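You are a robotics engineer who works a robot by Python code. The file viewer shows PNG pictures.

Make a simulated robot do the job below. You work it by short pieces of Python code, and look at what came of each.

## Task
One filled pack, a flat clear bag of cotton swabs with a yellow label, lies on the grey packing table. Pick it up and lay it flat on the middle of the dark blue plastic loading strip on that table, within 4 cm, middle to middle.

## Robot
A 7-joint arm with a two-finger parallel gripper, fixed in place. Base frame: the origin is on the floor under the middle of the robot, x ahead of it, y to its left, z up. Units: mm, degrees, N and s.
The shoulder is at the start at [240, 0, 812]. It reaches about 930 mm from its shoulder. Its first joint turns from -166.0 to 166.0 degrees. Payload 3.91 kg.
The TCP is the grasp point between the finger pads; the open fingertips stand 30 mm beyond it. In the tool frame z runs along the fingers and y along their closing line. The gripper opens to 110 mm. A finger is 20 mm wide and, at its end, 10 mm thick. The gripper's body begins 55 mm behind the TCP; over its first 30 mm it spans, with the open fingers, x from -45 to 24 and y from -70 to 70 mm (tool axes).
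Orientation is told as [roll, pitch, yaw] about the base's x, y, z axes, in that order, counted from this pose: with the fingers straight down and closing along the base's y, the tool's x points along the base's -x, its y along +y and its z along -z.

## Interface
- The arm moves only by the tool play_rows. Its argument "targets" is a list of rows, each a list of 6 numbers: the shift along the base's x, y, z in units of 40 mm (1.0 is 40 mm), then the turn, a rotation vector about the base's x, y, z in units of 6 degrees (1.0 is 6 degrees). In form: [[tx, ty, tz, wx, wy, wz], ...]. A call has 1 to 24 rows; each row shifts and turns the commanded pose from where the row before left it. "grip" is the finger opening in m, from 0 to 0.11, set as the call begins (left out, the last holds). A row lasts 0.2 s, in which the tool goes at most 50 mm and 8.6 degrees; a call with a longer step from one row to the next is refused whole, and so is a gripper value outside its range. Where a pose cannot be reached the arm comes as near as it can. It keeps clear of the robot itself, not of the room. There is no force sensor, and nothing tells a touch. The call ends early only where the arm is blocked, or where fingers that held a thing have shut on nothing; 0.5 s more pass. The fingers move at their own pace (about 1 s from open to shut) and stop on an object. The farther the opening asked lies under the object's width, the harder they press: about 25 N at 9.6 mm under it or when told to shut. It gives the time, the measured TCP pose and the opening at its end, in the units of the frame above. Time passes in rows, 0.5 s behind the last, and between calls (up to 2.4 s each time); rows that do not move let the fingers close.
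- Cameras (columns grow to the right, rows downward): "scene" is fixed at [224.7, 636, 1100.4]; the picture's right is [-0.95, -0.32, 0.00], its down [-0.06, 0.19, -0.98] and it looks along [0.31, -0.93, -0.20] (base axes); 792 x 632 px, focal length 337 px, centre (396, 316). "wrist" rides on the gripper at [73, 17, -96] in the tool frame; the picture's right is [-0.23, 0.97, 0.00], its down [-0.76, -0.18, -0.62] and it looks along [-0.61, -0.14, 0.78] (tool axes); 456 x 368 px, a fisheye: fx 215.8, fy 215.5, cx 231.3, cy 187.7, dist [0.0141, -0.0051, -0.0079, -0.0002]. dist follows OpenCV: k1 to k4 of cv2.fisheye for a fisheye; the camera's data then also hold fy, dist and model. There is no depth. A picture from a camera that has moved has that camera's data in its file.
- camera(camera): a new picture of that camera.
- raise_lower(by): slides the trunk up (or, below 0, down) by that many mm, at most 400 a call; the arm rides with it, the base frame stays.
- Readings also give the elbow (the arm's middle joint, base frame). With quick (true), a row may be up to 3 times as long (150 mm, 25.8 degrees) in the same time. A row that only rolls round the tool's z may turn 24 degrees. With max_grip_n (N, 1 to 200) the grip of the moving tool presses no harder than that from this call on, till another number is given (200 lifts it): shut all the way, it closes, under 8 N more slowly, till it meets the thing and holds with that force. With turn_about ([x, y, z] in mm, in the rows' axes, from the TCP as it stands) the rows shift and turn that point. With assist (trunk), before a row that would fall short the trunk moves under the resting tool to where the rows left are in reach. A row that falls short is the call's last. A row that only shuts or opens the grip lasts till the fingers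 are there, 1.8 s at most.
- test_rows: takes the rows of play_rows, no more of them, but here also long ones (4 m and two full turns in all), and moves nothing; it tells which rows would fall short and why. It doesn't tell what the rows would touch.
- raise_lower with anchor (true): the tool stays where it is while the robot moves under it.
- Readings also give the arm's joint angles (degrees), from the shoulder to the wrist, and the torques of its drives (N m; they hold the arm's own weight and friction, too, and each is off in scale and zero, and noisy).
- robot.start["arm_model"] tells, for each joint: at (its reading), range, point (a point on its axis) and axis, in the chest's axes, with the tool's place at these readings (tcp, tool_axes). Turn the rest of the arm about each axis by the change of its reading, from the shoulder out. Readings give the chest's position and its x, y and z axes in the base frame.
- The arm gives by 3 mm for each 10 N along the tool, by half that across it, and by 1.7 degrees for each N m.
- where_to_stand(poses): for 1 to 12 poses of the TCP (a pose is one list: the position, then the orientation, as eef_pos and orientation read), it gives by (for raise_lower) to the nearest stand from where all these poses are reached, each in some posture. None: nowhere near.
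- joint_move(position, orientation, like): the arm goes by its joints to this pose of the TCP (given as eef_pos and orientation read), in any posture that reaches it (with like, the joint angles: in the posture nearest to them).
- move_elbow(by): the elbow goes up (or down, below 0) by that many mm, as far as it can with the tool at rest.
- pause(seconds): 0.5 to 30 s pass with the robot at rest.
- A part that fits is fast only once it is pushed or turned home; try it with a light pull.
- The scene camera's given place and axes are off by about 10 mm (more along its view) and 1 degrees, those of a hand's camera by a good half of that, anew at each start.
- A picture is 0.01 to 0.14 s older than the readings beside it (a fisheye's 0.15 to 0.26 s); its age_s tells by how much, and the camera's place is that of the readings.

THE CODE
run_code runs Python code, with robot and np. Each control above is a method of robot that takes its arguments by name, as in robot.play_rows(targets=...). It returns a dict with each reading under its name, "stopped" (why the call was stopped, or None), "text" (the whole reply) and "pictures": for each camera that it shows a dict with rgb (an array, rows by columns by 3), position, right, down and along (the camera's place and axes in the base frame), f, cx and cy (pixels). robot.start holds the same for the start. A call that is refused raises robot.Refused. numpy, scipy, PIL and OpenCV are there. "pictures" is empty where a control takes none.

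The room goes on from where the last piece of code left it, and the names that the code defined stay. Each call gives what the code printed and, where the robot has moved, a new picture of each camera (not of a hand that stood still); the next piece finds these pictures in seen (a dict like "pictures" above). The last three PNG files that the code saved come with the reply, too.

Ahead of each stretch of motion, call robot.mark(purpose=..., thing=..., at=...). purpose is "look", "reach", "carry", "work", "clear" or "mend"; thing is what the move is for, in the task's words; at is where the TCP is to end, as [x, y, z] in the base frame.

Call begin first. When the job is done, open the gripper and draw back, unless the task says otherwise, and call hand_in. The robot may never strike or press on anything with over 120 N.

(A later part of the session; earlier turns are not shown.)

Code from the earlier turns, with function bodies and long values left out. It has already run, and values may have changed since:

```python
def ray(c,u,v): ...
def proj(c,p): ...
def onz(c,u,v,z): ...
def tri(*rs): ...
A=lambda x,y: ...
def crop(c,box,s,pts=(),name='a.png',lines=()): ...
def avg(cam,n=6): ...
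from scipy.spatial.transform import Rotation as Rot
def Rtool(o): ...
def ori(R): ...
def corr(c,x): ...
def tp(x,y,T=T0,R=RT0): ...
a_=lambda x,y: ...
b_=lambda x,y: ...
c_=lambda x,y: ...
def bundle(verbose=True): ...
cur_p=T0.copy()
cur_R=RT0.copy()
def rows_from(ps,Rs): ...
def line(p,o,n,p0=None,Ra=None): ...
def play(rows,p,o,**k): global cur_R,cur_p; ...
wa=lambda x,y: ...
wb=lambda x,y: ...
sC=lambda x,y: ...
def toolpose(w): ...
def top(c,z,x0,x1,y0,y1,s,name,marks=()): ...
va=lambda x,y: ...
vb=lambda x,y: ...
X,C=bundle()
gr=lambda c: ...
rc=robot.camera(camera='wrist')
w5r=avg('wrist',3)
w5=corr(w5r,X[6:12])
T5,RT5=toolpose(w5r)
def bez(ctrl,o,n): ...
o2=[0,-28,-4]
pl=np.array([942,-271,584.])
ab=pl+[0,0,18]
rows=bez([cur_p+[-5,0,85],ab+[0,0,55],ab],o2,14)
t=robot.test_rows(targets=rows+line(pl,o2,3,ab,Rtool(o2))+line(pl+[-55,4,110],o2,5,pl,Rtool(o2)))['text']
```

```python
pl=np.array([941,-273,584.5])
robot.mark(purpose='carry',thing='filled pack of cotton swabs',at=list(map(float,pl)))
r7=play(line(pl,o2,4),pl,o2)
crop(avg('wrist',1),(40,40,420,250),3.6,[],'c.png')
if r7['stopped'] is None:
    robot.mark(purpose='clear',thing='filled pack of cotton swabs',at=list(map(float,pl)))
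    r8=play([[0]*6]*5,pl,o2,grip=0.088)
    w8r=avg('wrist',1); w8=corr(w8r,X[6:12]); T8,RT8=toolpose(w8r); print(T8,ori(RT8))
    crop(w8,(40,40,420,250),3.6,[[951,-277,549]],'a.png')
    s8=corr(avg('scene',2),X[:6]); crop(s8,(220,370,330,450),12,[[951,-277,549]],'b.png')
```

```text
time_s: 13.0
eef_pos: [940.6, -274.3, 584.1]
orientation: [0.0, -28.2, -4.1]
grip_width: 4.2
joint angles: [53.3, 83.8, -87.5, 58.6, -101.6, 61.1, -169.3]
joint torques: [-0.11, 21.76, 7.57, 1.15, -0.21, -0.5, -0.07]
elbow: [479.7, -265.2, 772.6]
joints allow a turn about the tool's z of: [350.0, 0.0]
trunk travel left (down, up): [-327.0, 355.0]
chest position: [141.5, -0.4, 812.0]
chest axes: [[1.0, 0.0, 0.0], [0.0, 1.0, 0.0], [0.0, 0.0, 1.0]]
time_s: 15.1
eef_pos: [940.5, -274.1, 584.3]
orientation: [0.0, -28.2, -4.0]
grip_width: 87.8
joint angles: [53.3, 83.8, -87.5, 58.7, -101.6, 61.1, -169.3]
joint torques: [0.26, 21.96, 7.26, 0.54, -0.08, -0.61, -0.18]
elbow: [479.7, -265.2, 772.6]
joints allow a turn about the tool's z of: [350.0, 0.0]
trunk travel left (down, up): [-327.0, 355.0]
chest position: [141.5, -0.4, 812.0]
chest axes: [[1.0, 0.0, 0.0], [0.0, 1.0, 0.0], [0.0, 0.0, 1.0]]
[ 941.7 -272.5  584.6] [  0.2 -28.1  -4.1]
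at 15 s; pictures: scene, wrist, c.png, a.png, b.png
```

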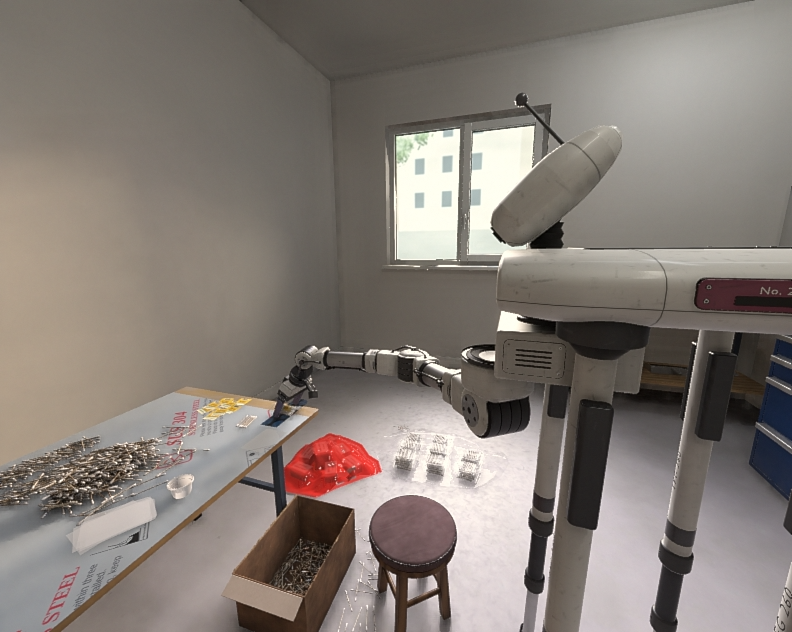

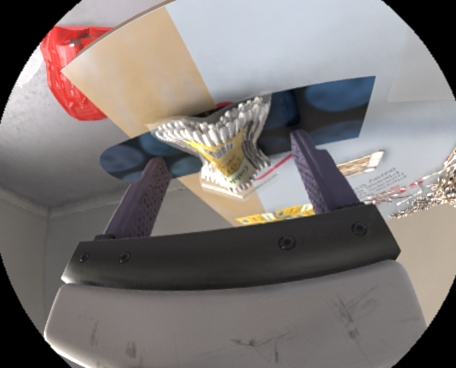

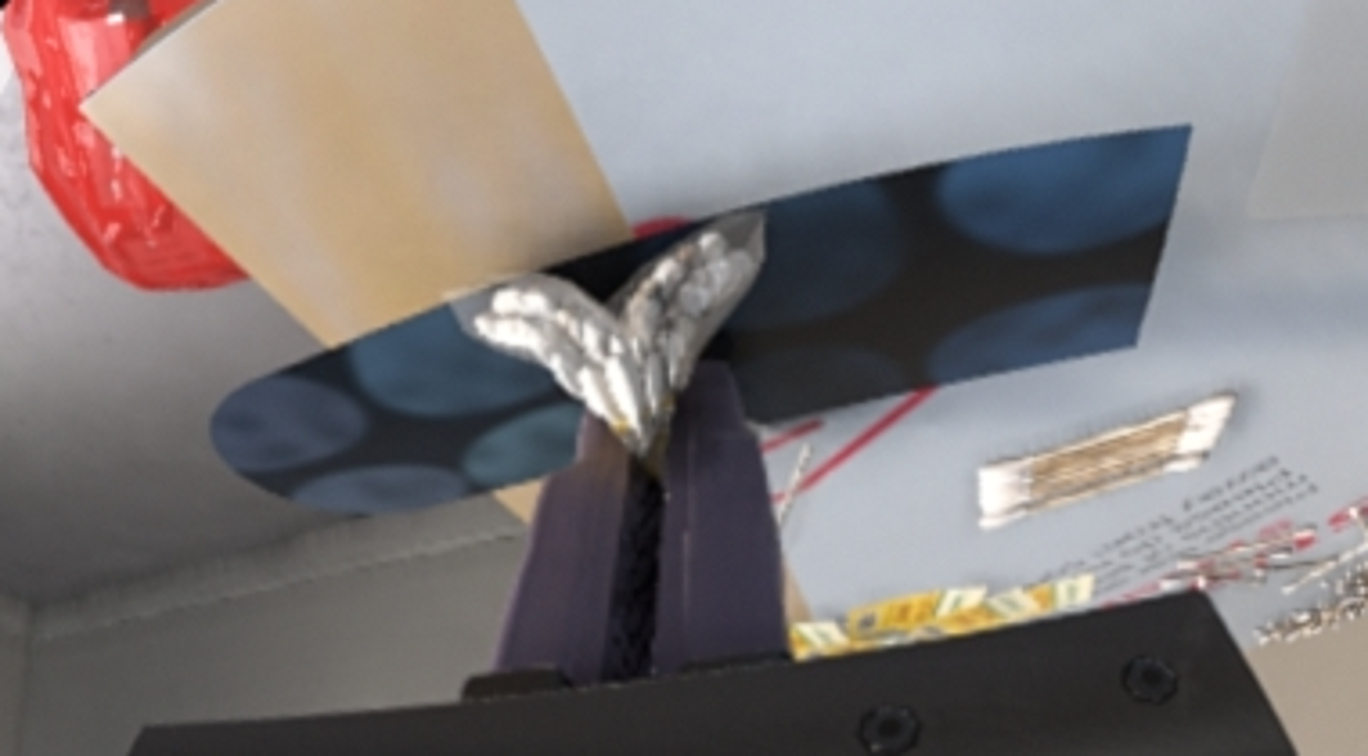

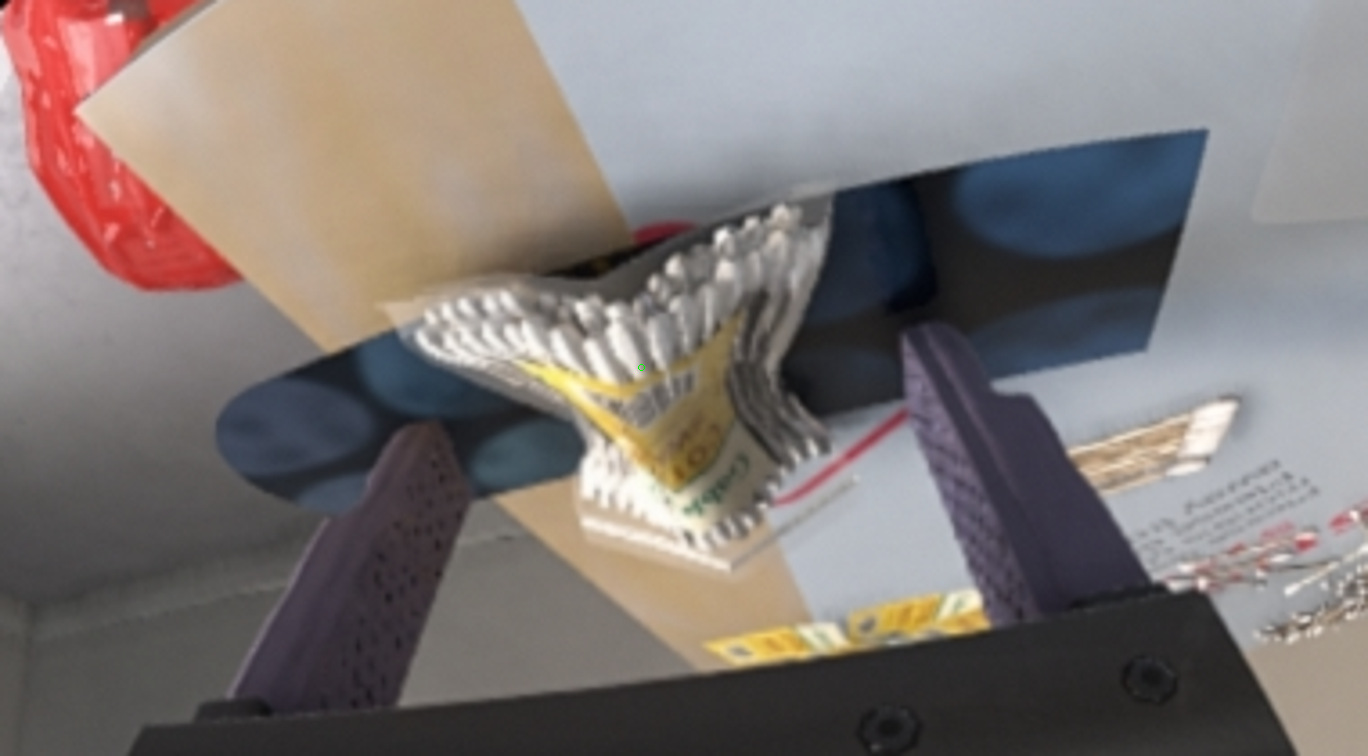

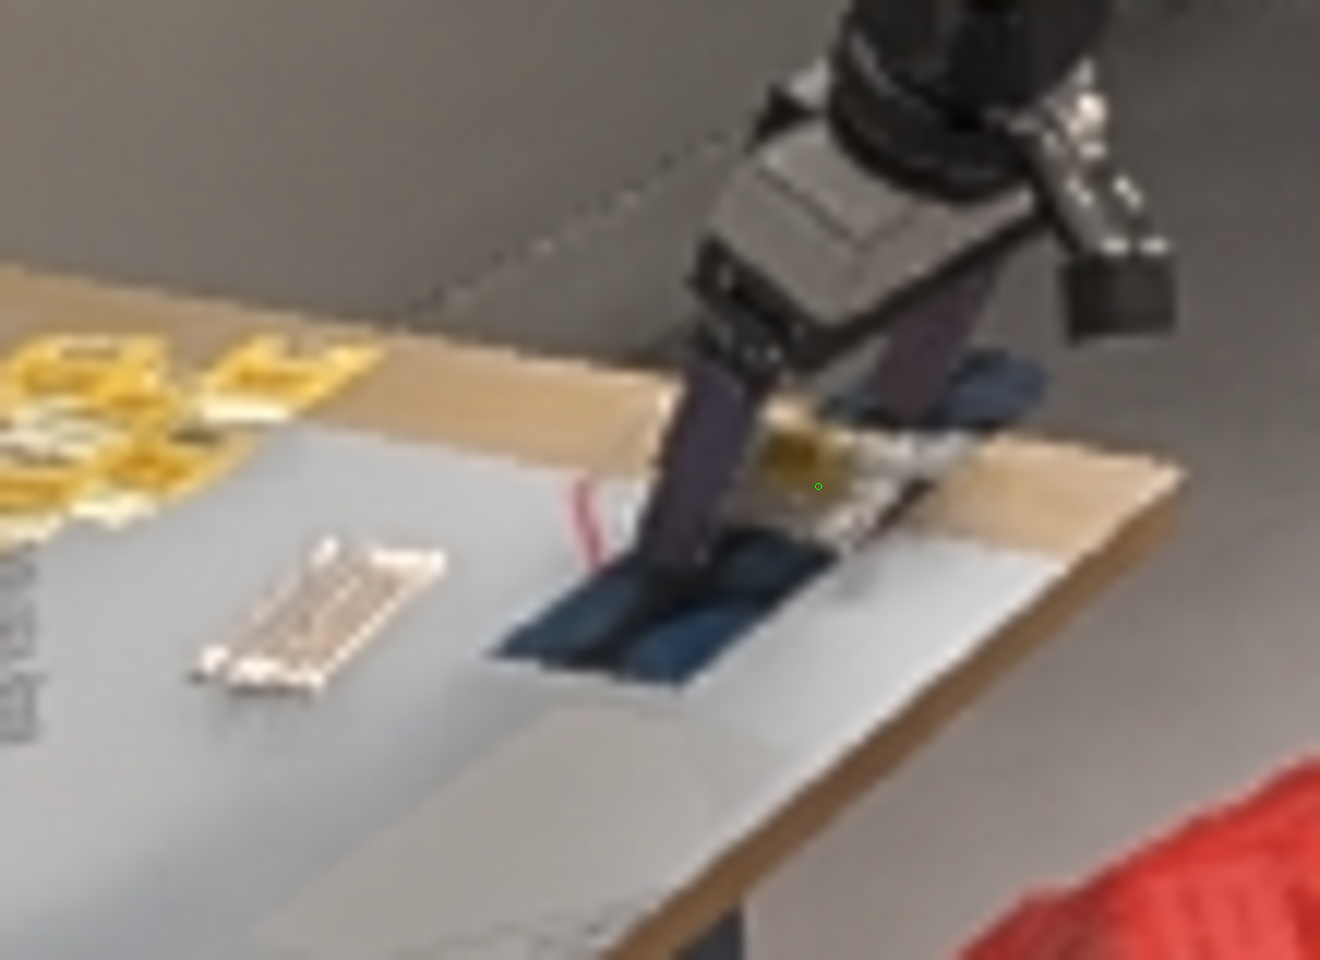

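```python
crop(avg('wrist',1),(120,70,320,220),5,[],'a.png')
robot.pause(seconds=4)
w9r=avg('wrist',2); crop(w9r,(120,70,320,220),5,[],'b.png')
```

```text
at 19 s; pictures: scene, wrist, a.png, b.png
```

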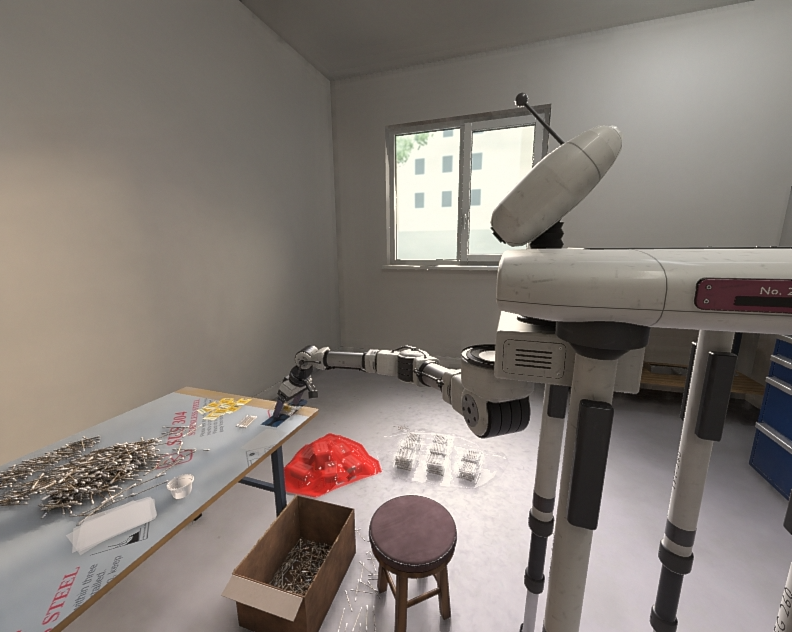

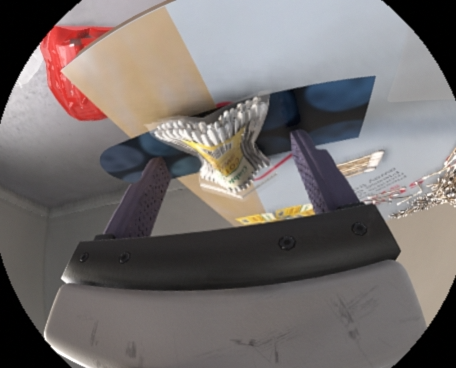

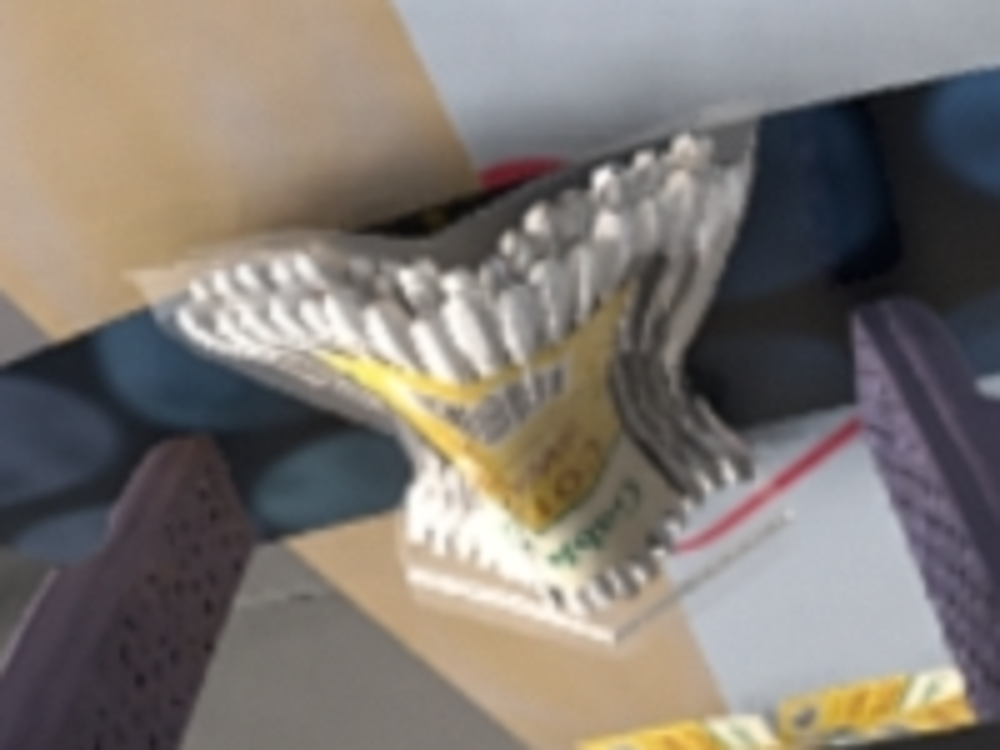

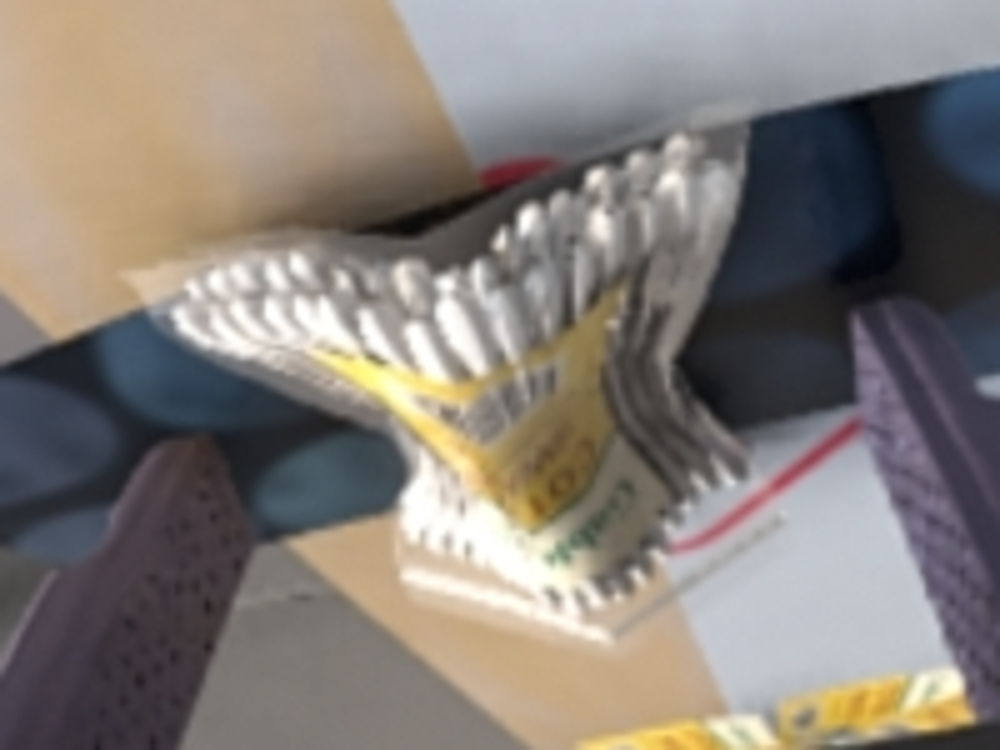

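```python
w9=corr(w9r,X[6:12]); q=lambda x,y:(120+x/5,70+y/5)
def onx(c,uv,x):
    o_,d=ray(c,*uv); return o_+d*(x-o_[0])/d[0]
for n,uv in [('nearR',(120,270)),('nearL',(750,100)),('zipR',(402,572)),('zipL',(785,515)),('waistR',(400,450)),('waistL',(680,370))]: print(n,onz(w9,*q(*uv),553))
for n,uv,xs in [('near ridge',(425,245),(905,912)),('label near',(465,388),(922,930)),('green',(530,530),(958,966)),('zip',(610,640),(995,1003))]: print(n,[onx(w9,q(*uv),x) for x in xs])
s9=corr(avg('scene',4),X[:6]); crop(s9,(255,385,320,435),18,[onx(w9,q(530,530),962),onx(w9,q(610,640),1000),onx(w9,q(465,388),926)],'b.png')
```

```text
nearR [ 910.2 -308.4  553. ]
nearL [ 912.5 -237.5  553. ]
zipR [ 999.7 -310.6  553. ]
zipL [1008.3 -242.4  553. ]
waistR [ 961.1 -294.7  553. ]
waistL [ 957.5 -252.7  553. ]
near ridge [array([ 905. , -269.4,  569.1]), array([ 912. , -271.9,  562.3])]
label near [array([ 922. , -271.8,  573.4]), array([ 930. , -274.4,  567.6])]
green [array([ 958. , -275.7,  571.9]), array([ 966. , -277.7,  567.7])]
zip [array([ 995. , -273.7,  574.9]), array([1003. , -275.2,  571.8])]
at 19 s; pictures: b.png
```

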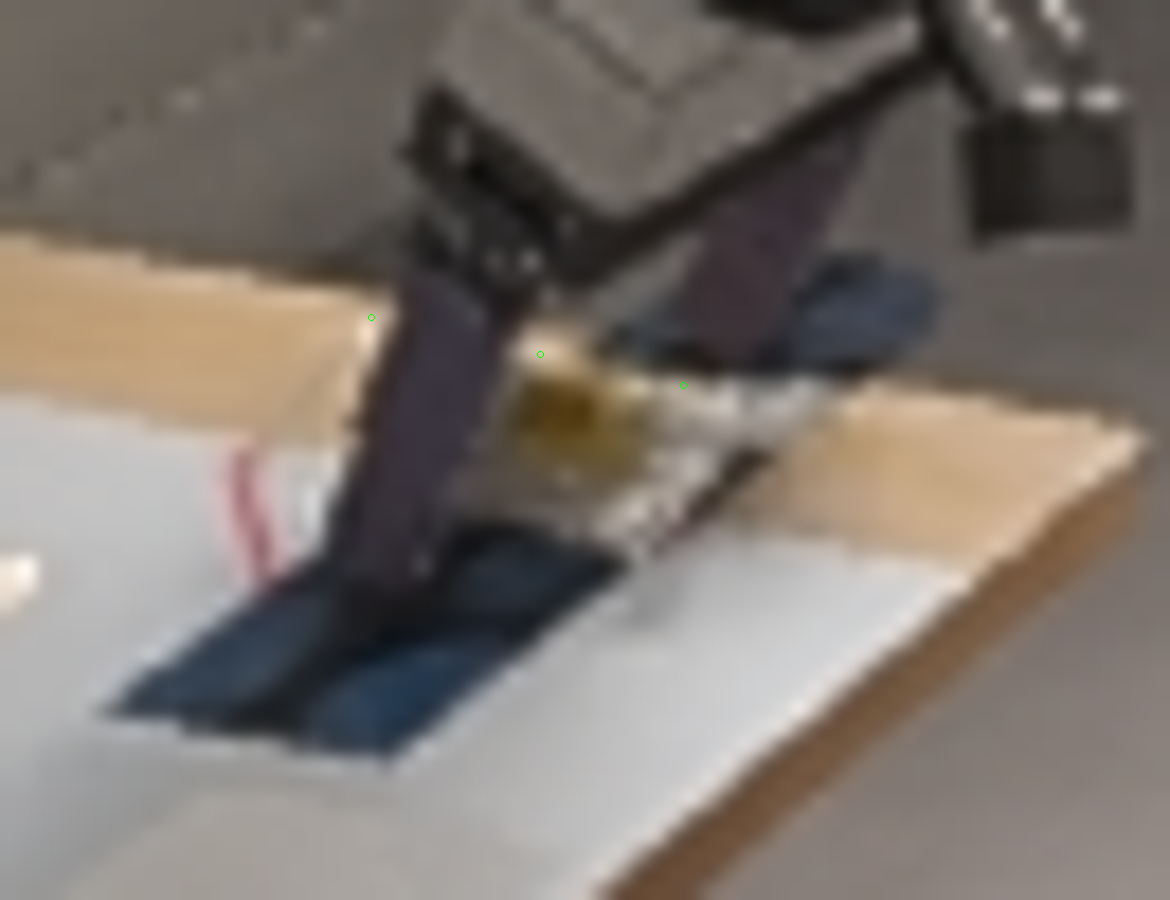

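```python
o3=[0,-28,-7.5]; up=np.array([950,-274.5,617.]); pr=np.array([952,-274.5,588.])
t=robot.test_rows(targets=line(up,o3,4)+line(pr,o3,6,up,Rtool(o3)))['text']; print(t)
if t.startswith('every'):
    robot.mark(purpose='mend',thing='filled pack of cotton swabs, to lie flat',at=list(map(float,pr)))
    play(line(up,o3,4),up,o3,grip=0.066,max_grip_n=200)
    r10=play([[0]*6]*3+line(pr,o3,7),pr,o3,grip=0.0)
    w10r=avg('wrist',1); w10=corr(w10r,X[6:12])
    crop(w10,(120,70,320,220),5,[],'a.png')
    crop(avg('scene',2),(255,385,320,435),14,[],'b.png')
```

```text
every row is in reach
time_s: 20.3
eef_pos: [948.7, -275.0, 618.2]
orientation: [0.2, -28.3, -7.6]
grip_width: 65.8
joint angles: [51.3, 86.9, -86.6, 56.5, -101.1, 63.5, -165.9]
joint torques: [0.21, 22.22, 7.41, -0.25, -0.21, -0.38, -0.14]
elbow: [493.1, -259.8, 795.4]
joints allow a turn about the tool's z of: [350.0, 0.0]
trunk travel left (down, up): [-327.0, 355.0]
chest position: [141.5, -0.4, 812.0]
chest axes: [[1.0, 0.0, 0.0], [0.0, 1.0, -0.0001], [0.0, 0.0001, 1.0]]
time_s: 23.4
eef_pos: [951.2, -275.1, 588.7]
orientation: [0.0, -28.3, -7.7]
grip_width: 0.0
joint angles: [50.9, 84.7, -87.8, 55.4, -102.1, 61.2, -166.1]
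joint torques: [0.18, 21.15, 6.57, 0.71, -0.14, -0.44, -0.08]
elbow: [494.3, -256.6, 781.8]
joints allow a turn about the tool's z of: [350.0, 0.0]
trunk travel left (down, up): [-327.0, 355.0]
chest position: [141.5, -0.4, 812.0]
chest axes: [[1.0, 0.0, 0.0001], [0.0, 1.0, 0.0], [-0.0001, 0.0, 1.0]]
at 23 s; pictures: scene, wrist, a.png, b.png
```

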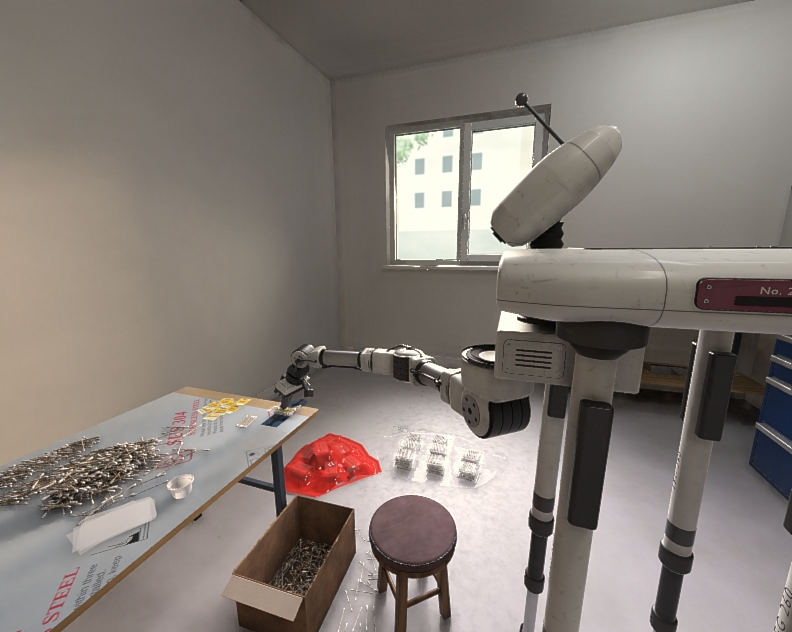

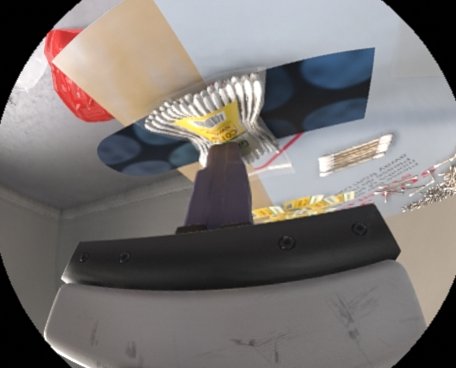

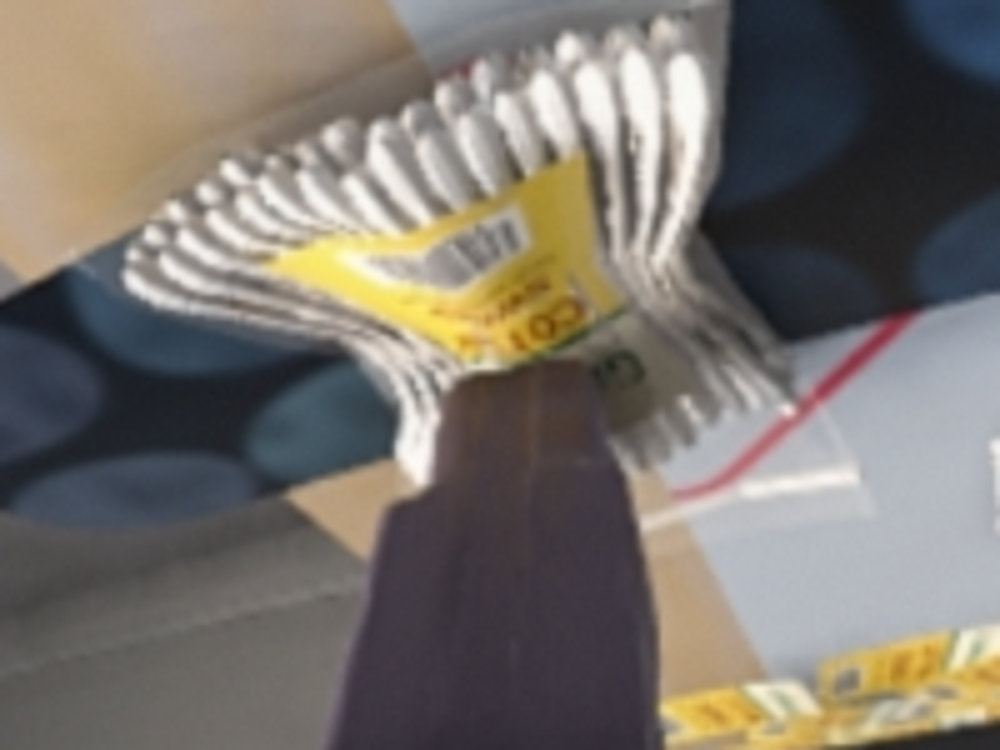

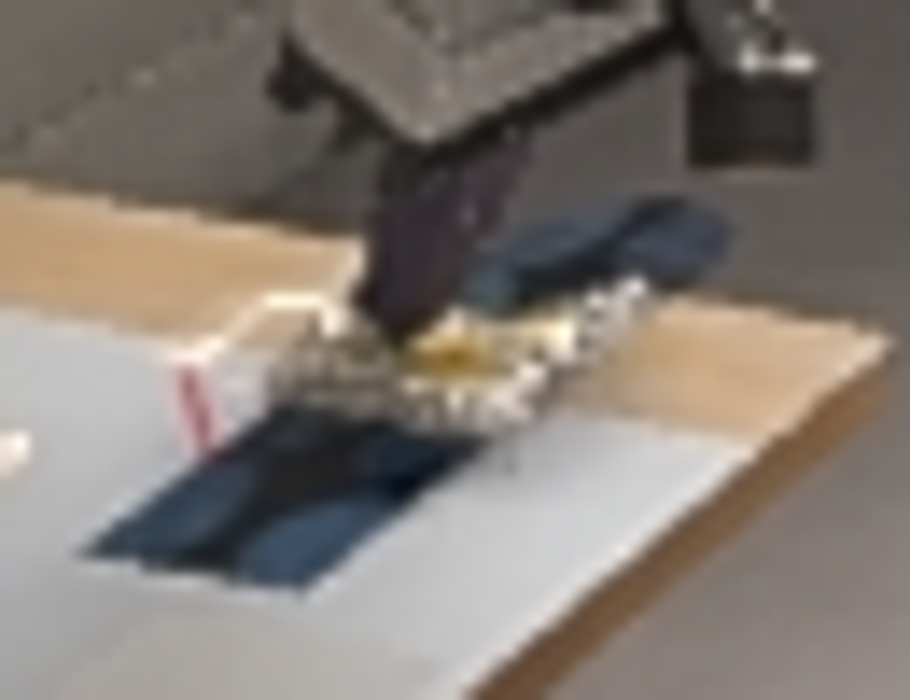

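```python
pr2=pr+[-2,0,-1.5]
robot.mark(purpose='mend',thing='filled pack of cotton swabs, to lie flat',at=list(map(float,pr2)))
r11=play(line(pr2,o3,1)+[[0]*6]*2,pr2,o3,grip=0.04)
w11r=avg('wrist',1); w11=corr(w11r,X[6:12])
crop(w11,(110,50,330,220),5,[],'a.png')
crop(avg('scene',2),(255,385,320,435),14,[],'b.png')
```

```text
time_s: 24.2
eef_pos: [950.3, -274.5, 586.7]
orientation: [0.0, -28.3, -7.7]
grip_width: 40.0
joint angles: [51.3, 84.6, -88.0, 56.0, -102.2, 61.1, -165.8]
joint torques: [0.09, 21.86, 7.32, 0.34, -0.01, -0.39, -0.12]
elbow: [491.3, -257.0, 778.9]
joints allow a turn about the tool's z of: [350.0, 0.0]
trunk travel left (down, up): [-327.0, 355.0]
chest position: [141.5, -0.4, 812.0]
chest axes: [[1.0, 0.0, 0.0001], [0.0, 1.0, 0.0], [-0.0001, 0.0, 1.0]]
at 24 s; pictures: scene, wrist, a.png, b.png
```

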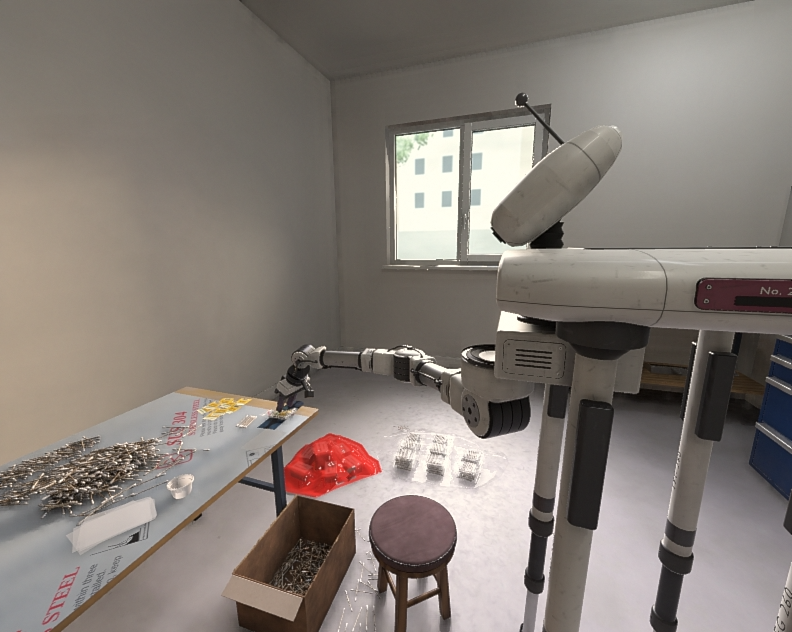

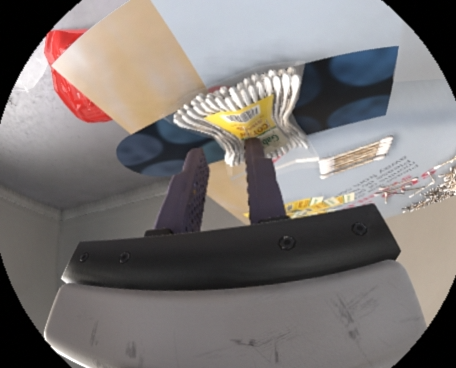

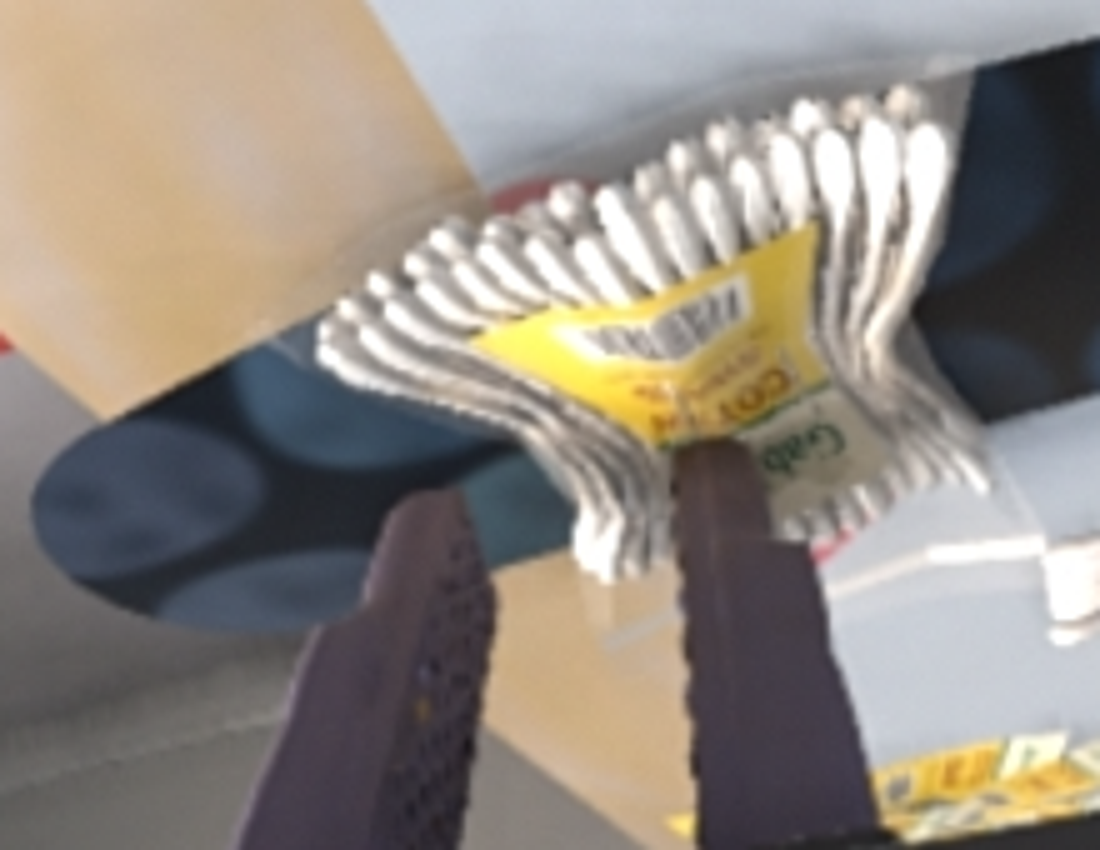

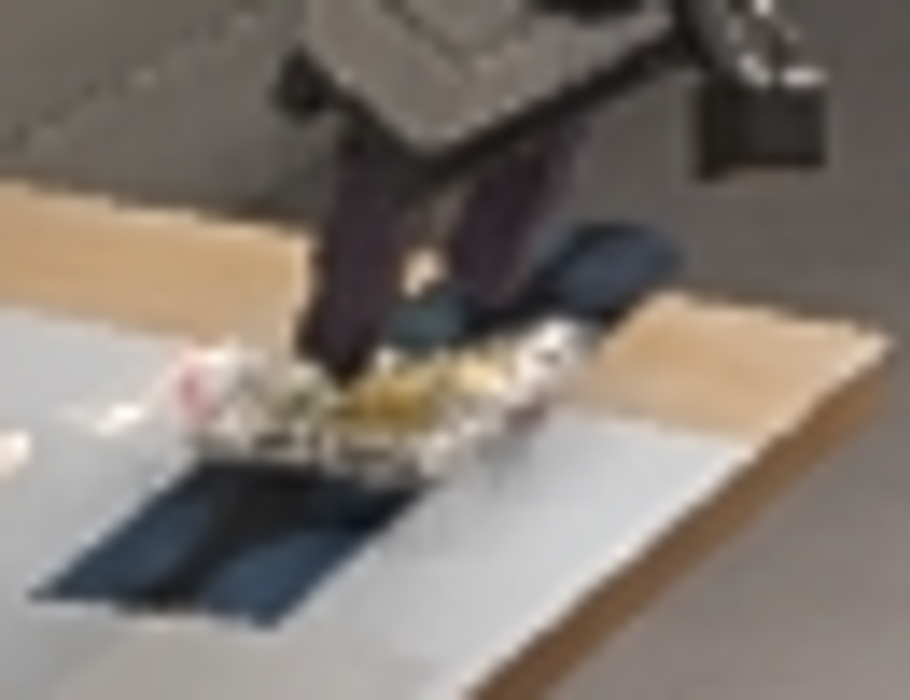

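```python
w11r=avg('wrist',2); w11=corr(w11r,X[6:12]); T11,RT11=toolpose(w11r); print(T11)
top(w11,549,870,1040,-400,-120,4.5,'a.png',[[951,-277]])
top(w11,556,870,1040,-340,-170,6,'b.png',[tp(-10,20,T11,RT11)])
top(w10,556,870,1040,-360,-190,6,'c.png',[])
```

```text
[ 950.8 -275.1  587.6]
at 24 s; pictures: a.png, b.png, c.png
```

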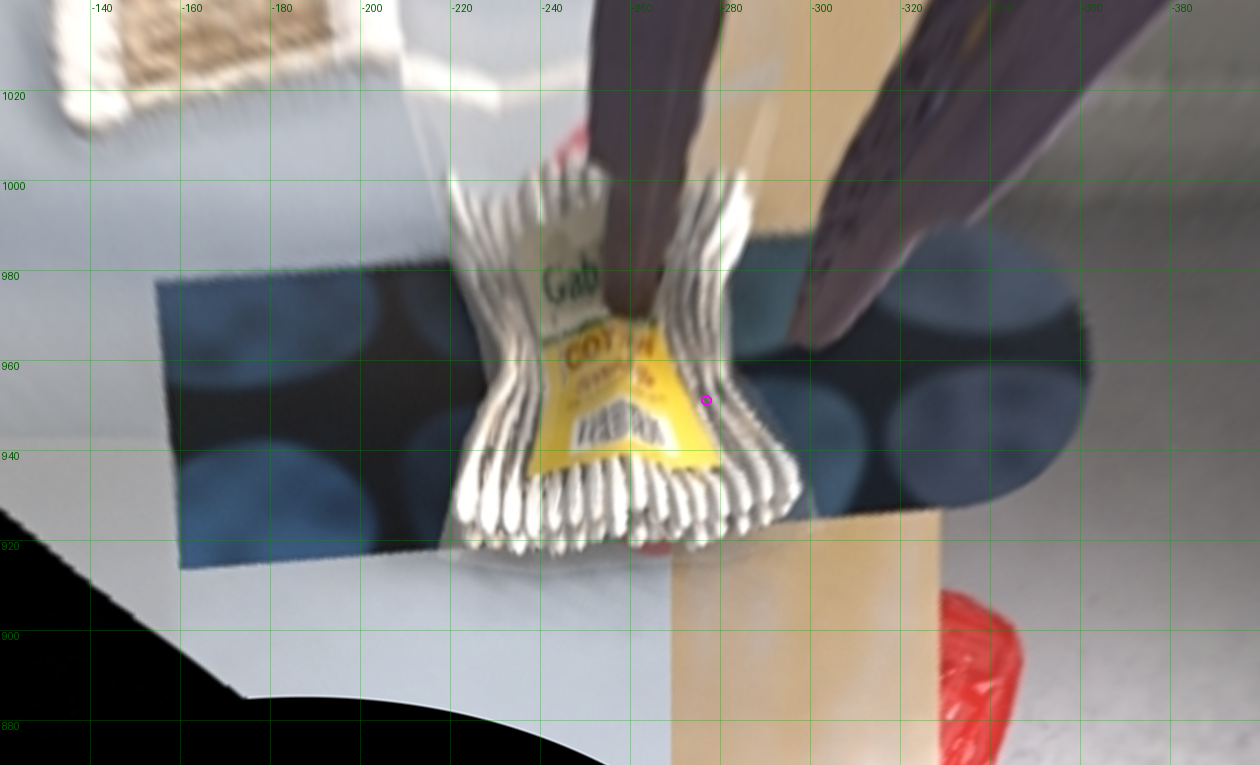

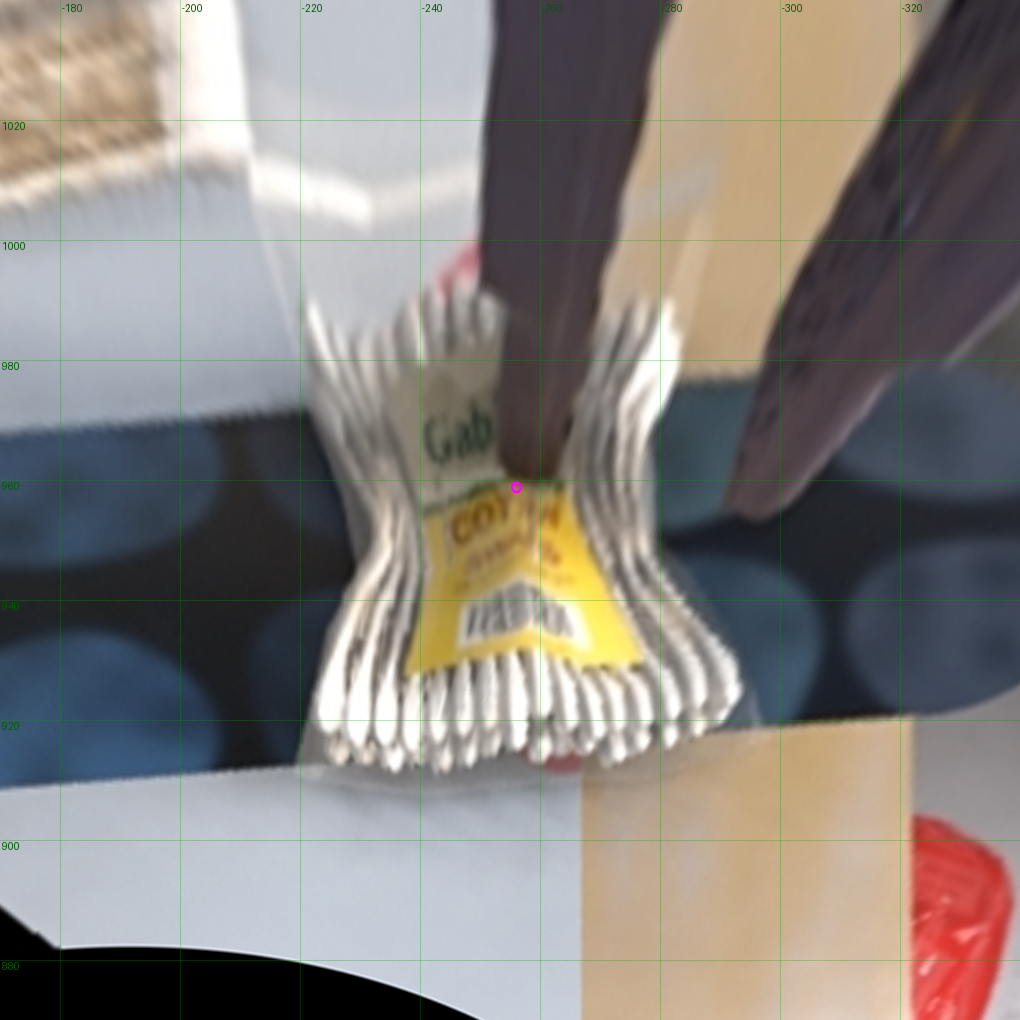

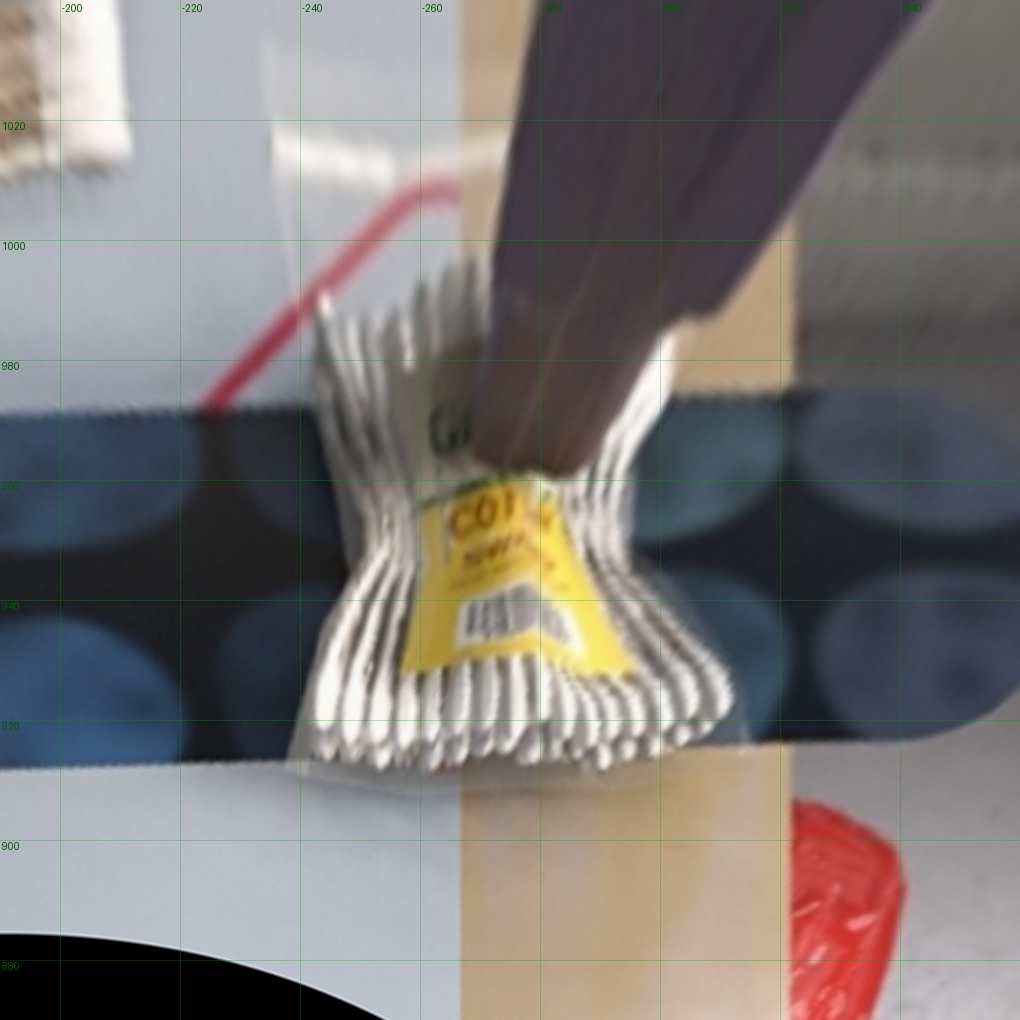

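```python
l1=pr2+[-12,4,48]
robot.mark(purpose='clear',thing='filled pack of cotton swabs',at=list(map(float,l1)))
r12=play(bez([pr2+[0,0,25],l1],o3,4),l1,o3)
w12r=avg('wrist',2); w12=corr(w12r,X[6:12])
crop(w12,(130,20,330,170),6,[],'a.png')
s12=corr(avg('scene',3),X[:6]); crop(s12,(250,385,320,435),16,[],'b.png')
top(w12,556,870,1040,-340,-170,6,'c.png',[])
```

```text
time_s: 25.4
eef_pos: [938.3, -272.1, 635.0]
orientation: [0.0, -28.3, -7.7]
grip_width: 40.0
joint angles: [53.9, 87.1, -84.9, 61.6, -102.8, 65.8, -163.5]
joint torques: [-0.3, 21.66, 7.98, 0.53, -0.09, -0.53, -0.22]
elbow: [479.6, -271.1, 797.9]
joints allow a turn about the tool's z of: [350.0, 0.0]
trunk travel left (down, up): [-327.0, 355.0]
chest position: [139.9, -0.3, 814.0]
chest axes: [[1.0, 0.0, -0.0001], [0.0, 1.0, 0.0], [0.0001, 0.0, 1.0]]
at 25 s; pictures: scene, wrist, a.png, b.png, c.png
```

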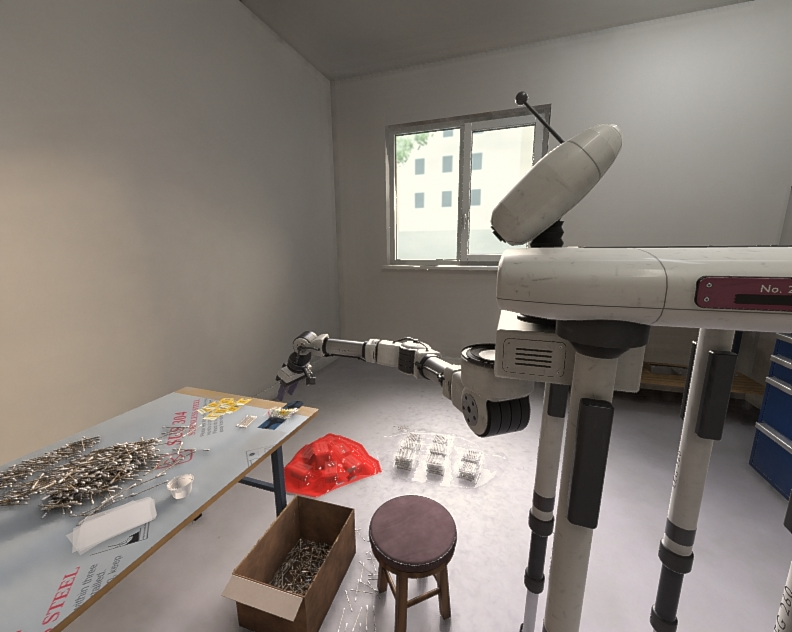

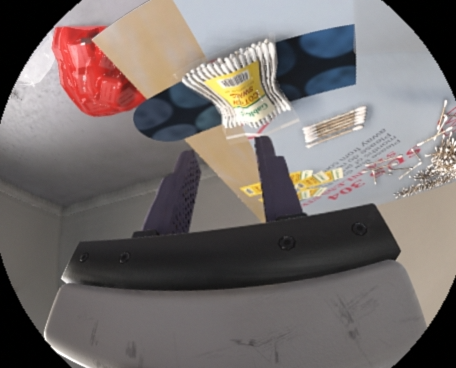

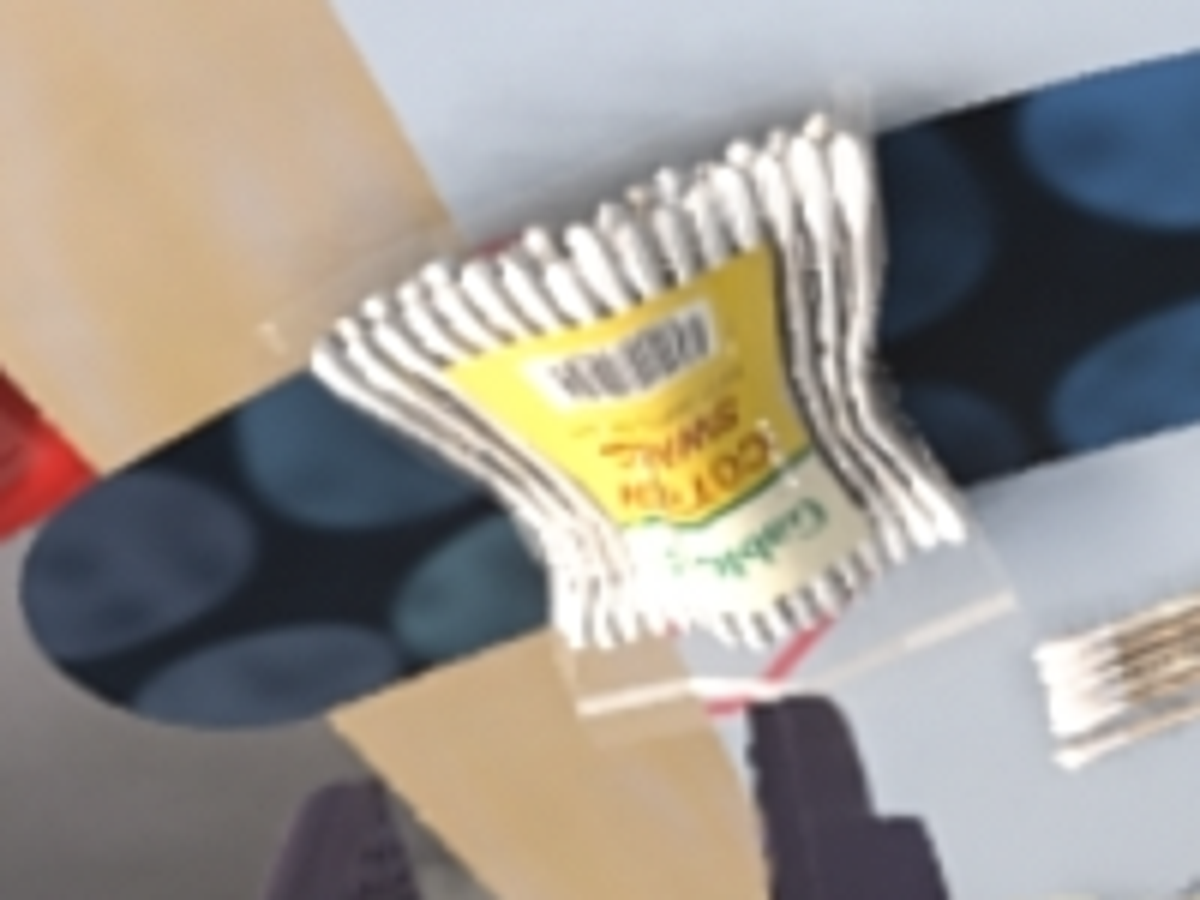

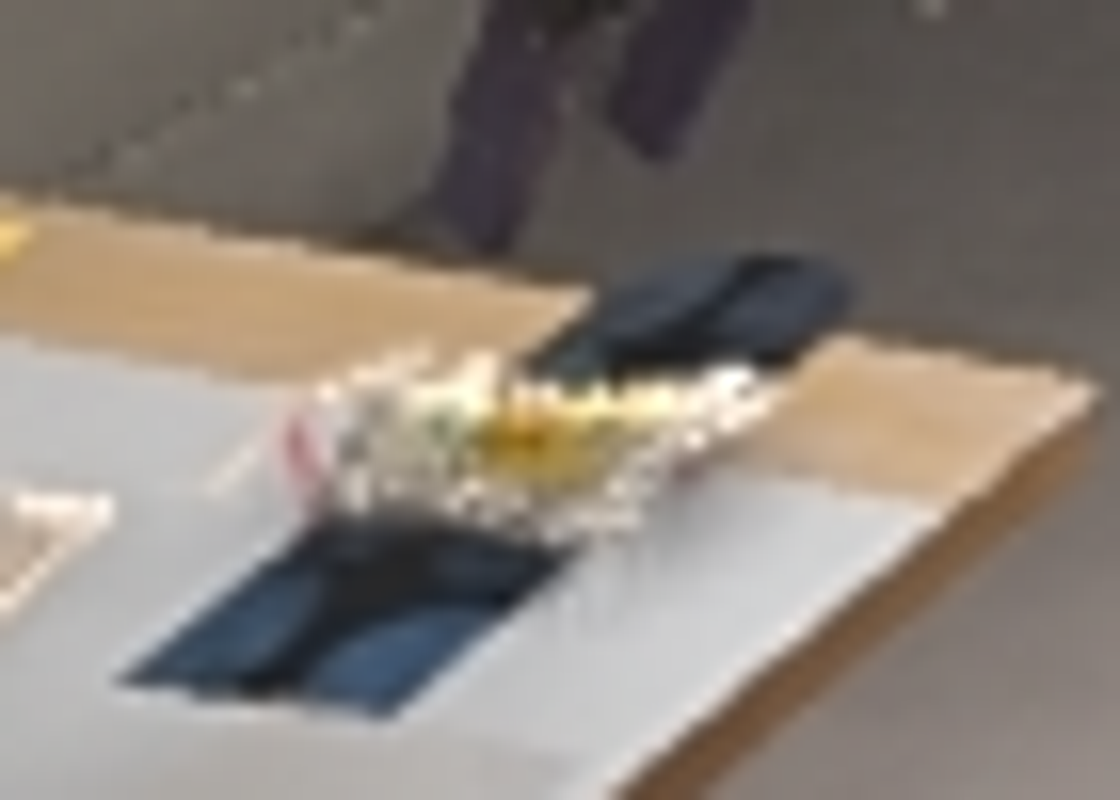

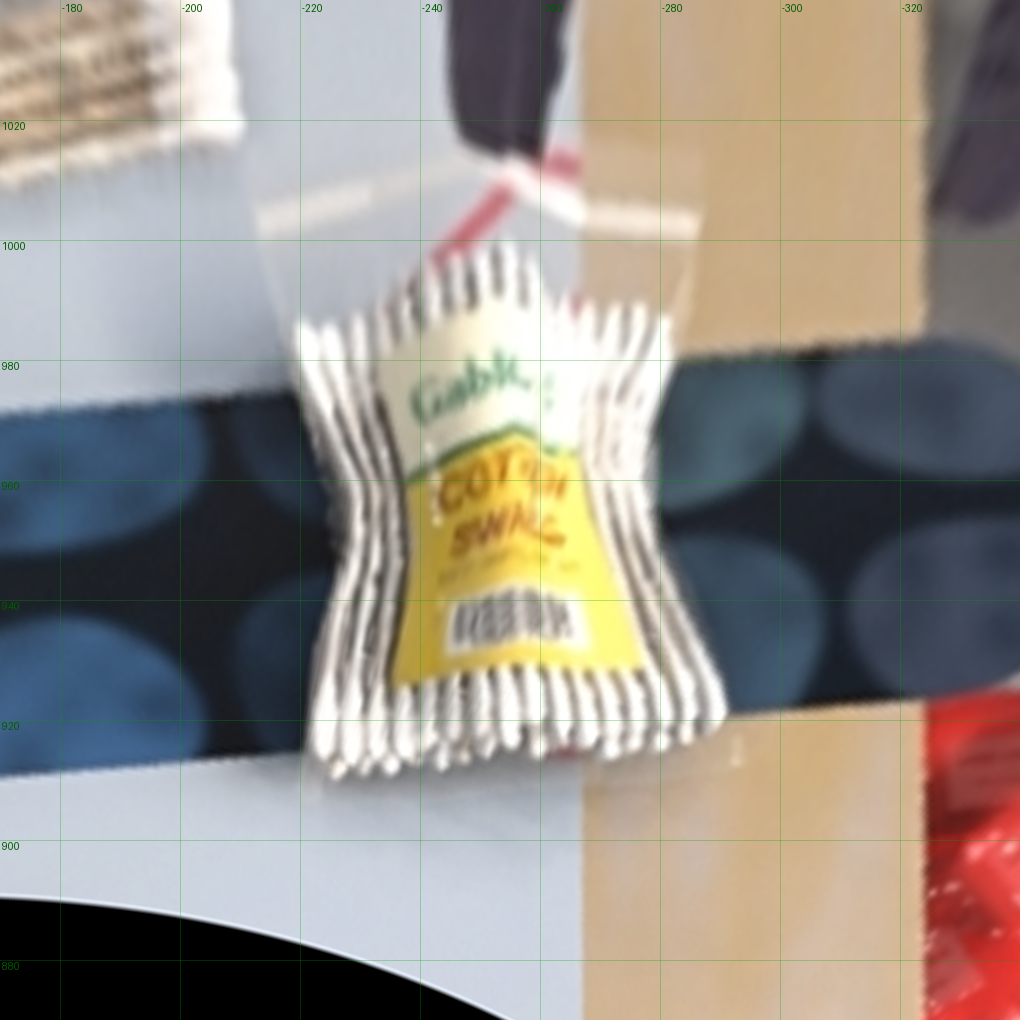

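```python
w13=corr(avg('wrist',3),X[6:12])
q=lambda x,y:(130+x/6,20+y/6); qs=lambda x,y:(250+x/16,385+y/16)
print('ridge',tri(ray(w12,*q(700,528)),ray(s12,*qs(478,398))), onx(w12,q(700,528),961), onx(w12,q(775,690),1005))
print('zipL',tri(ray(w12,*q(1015,600)),ray(s12,*qs(205,495))))
top(w13,549,870,1040,-400,-120,4.5,'a.png',[[951,-277]])
crop(w13,(130,20,330,170),6,[],'b.png')
```

```text
ridge (array([ 967.5, -255.4,  559. ]), [np.float64(0.9542607730092607), np.float64(0.9542607730091291)]) [ 961.  -254.7  564. ] [1005.  -254.   560.7]
zipL (array([1005.7, -212.4,  553.2]), [np.float64(0.7063709108612719), np.float64(0.7063709108614169)])
at 25 s; pictures: a.png, b.png
```

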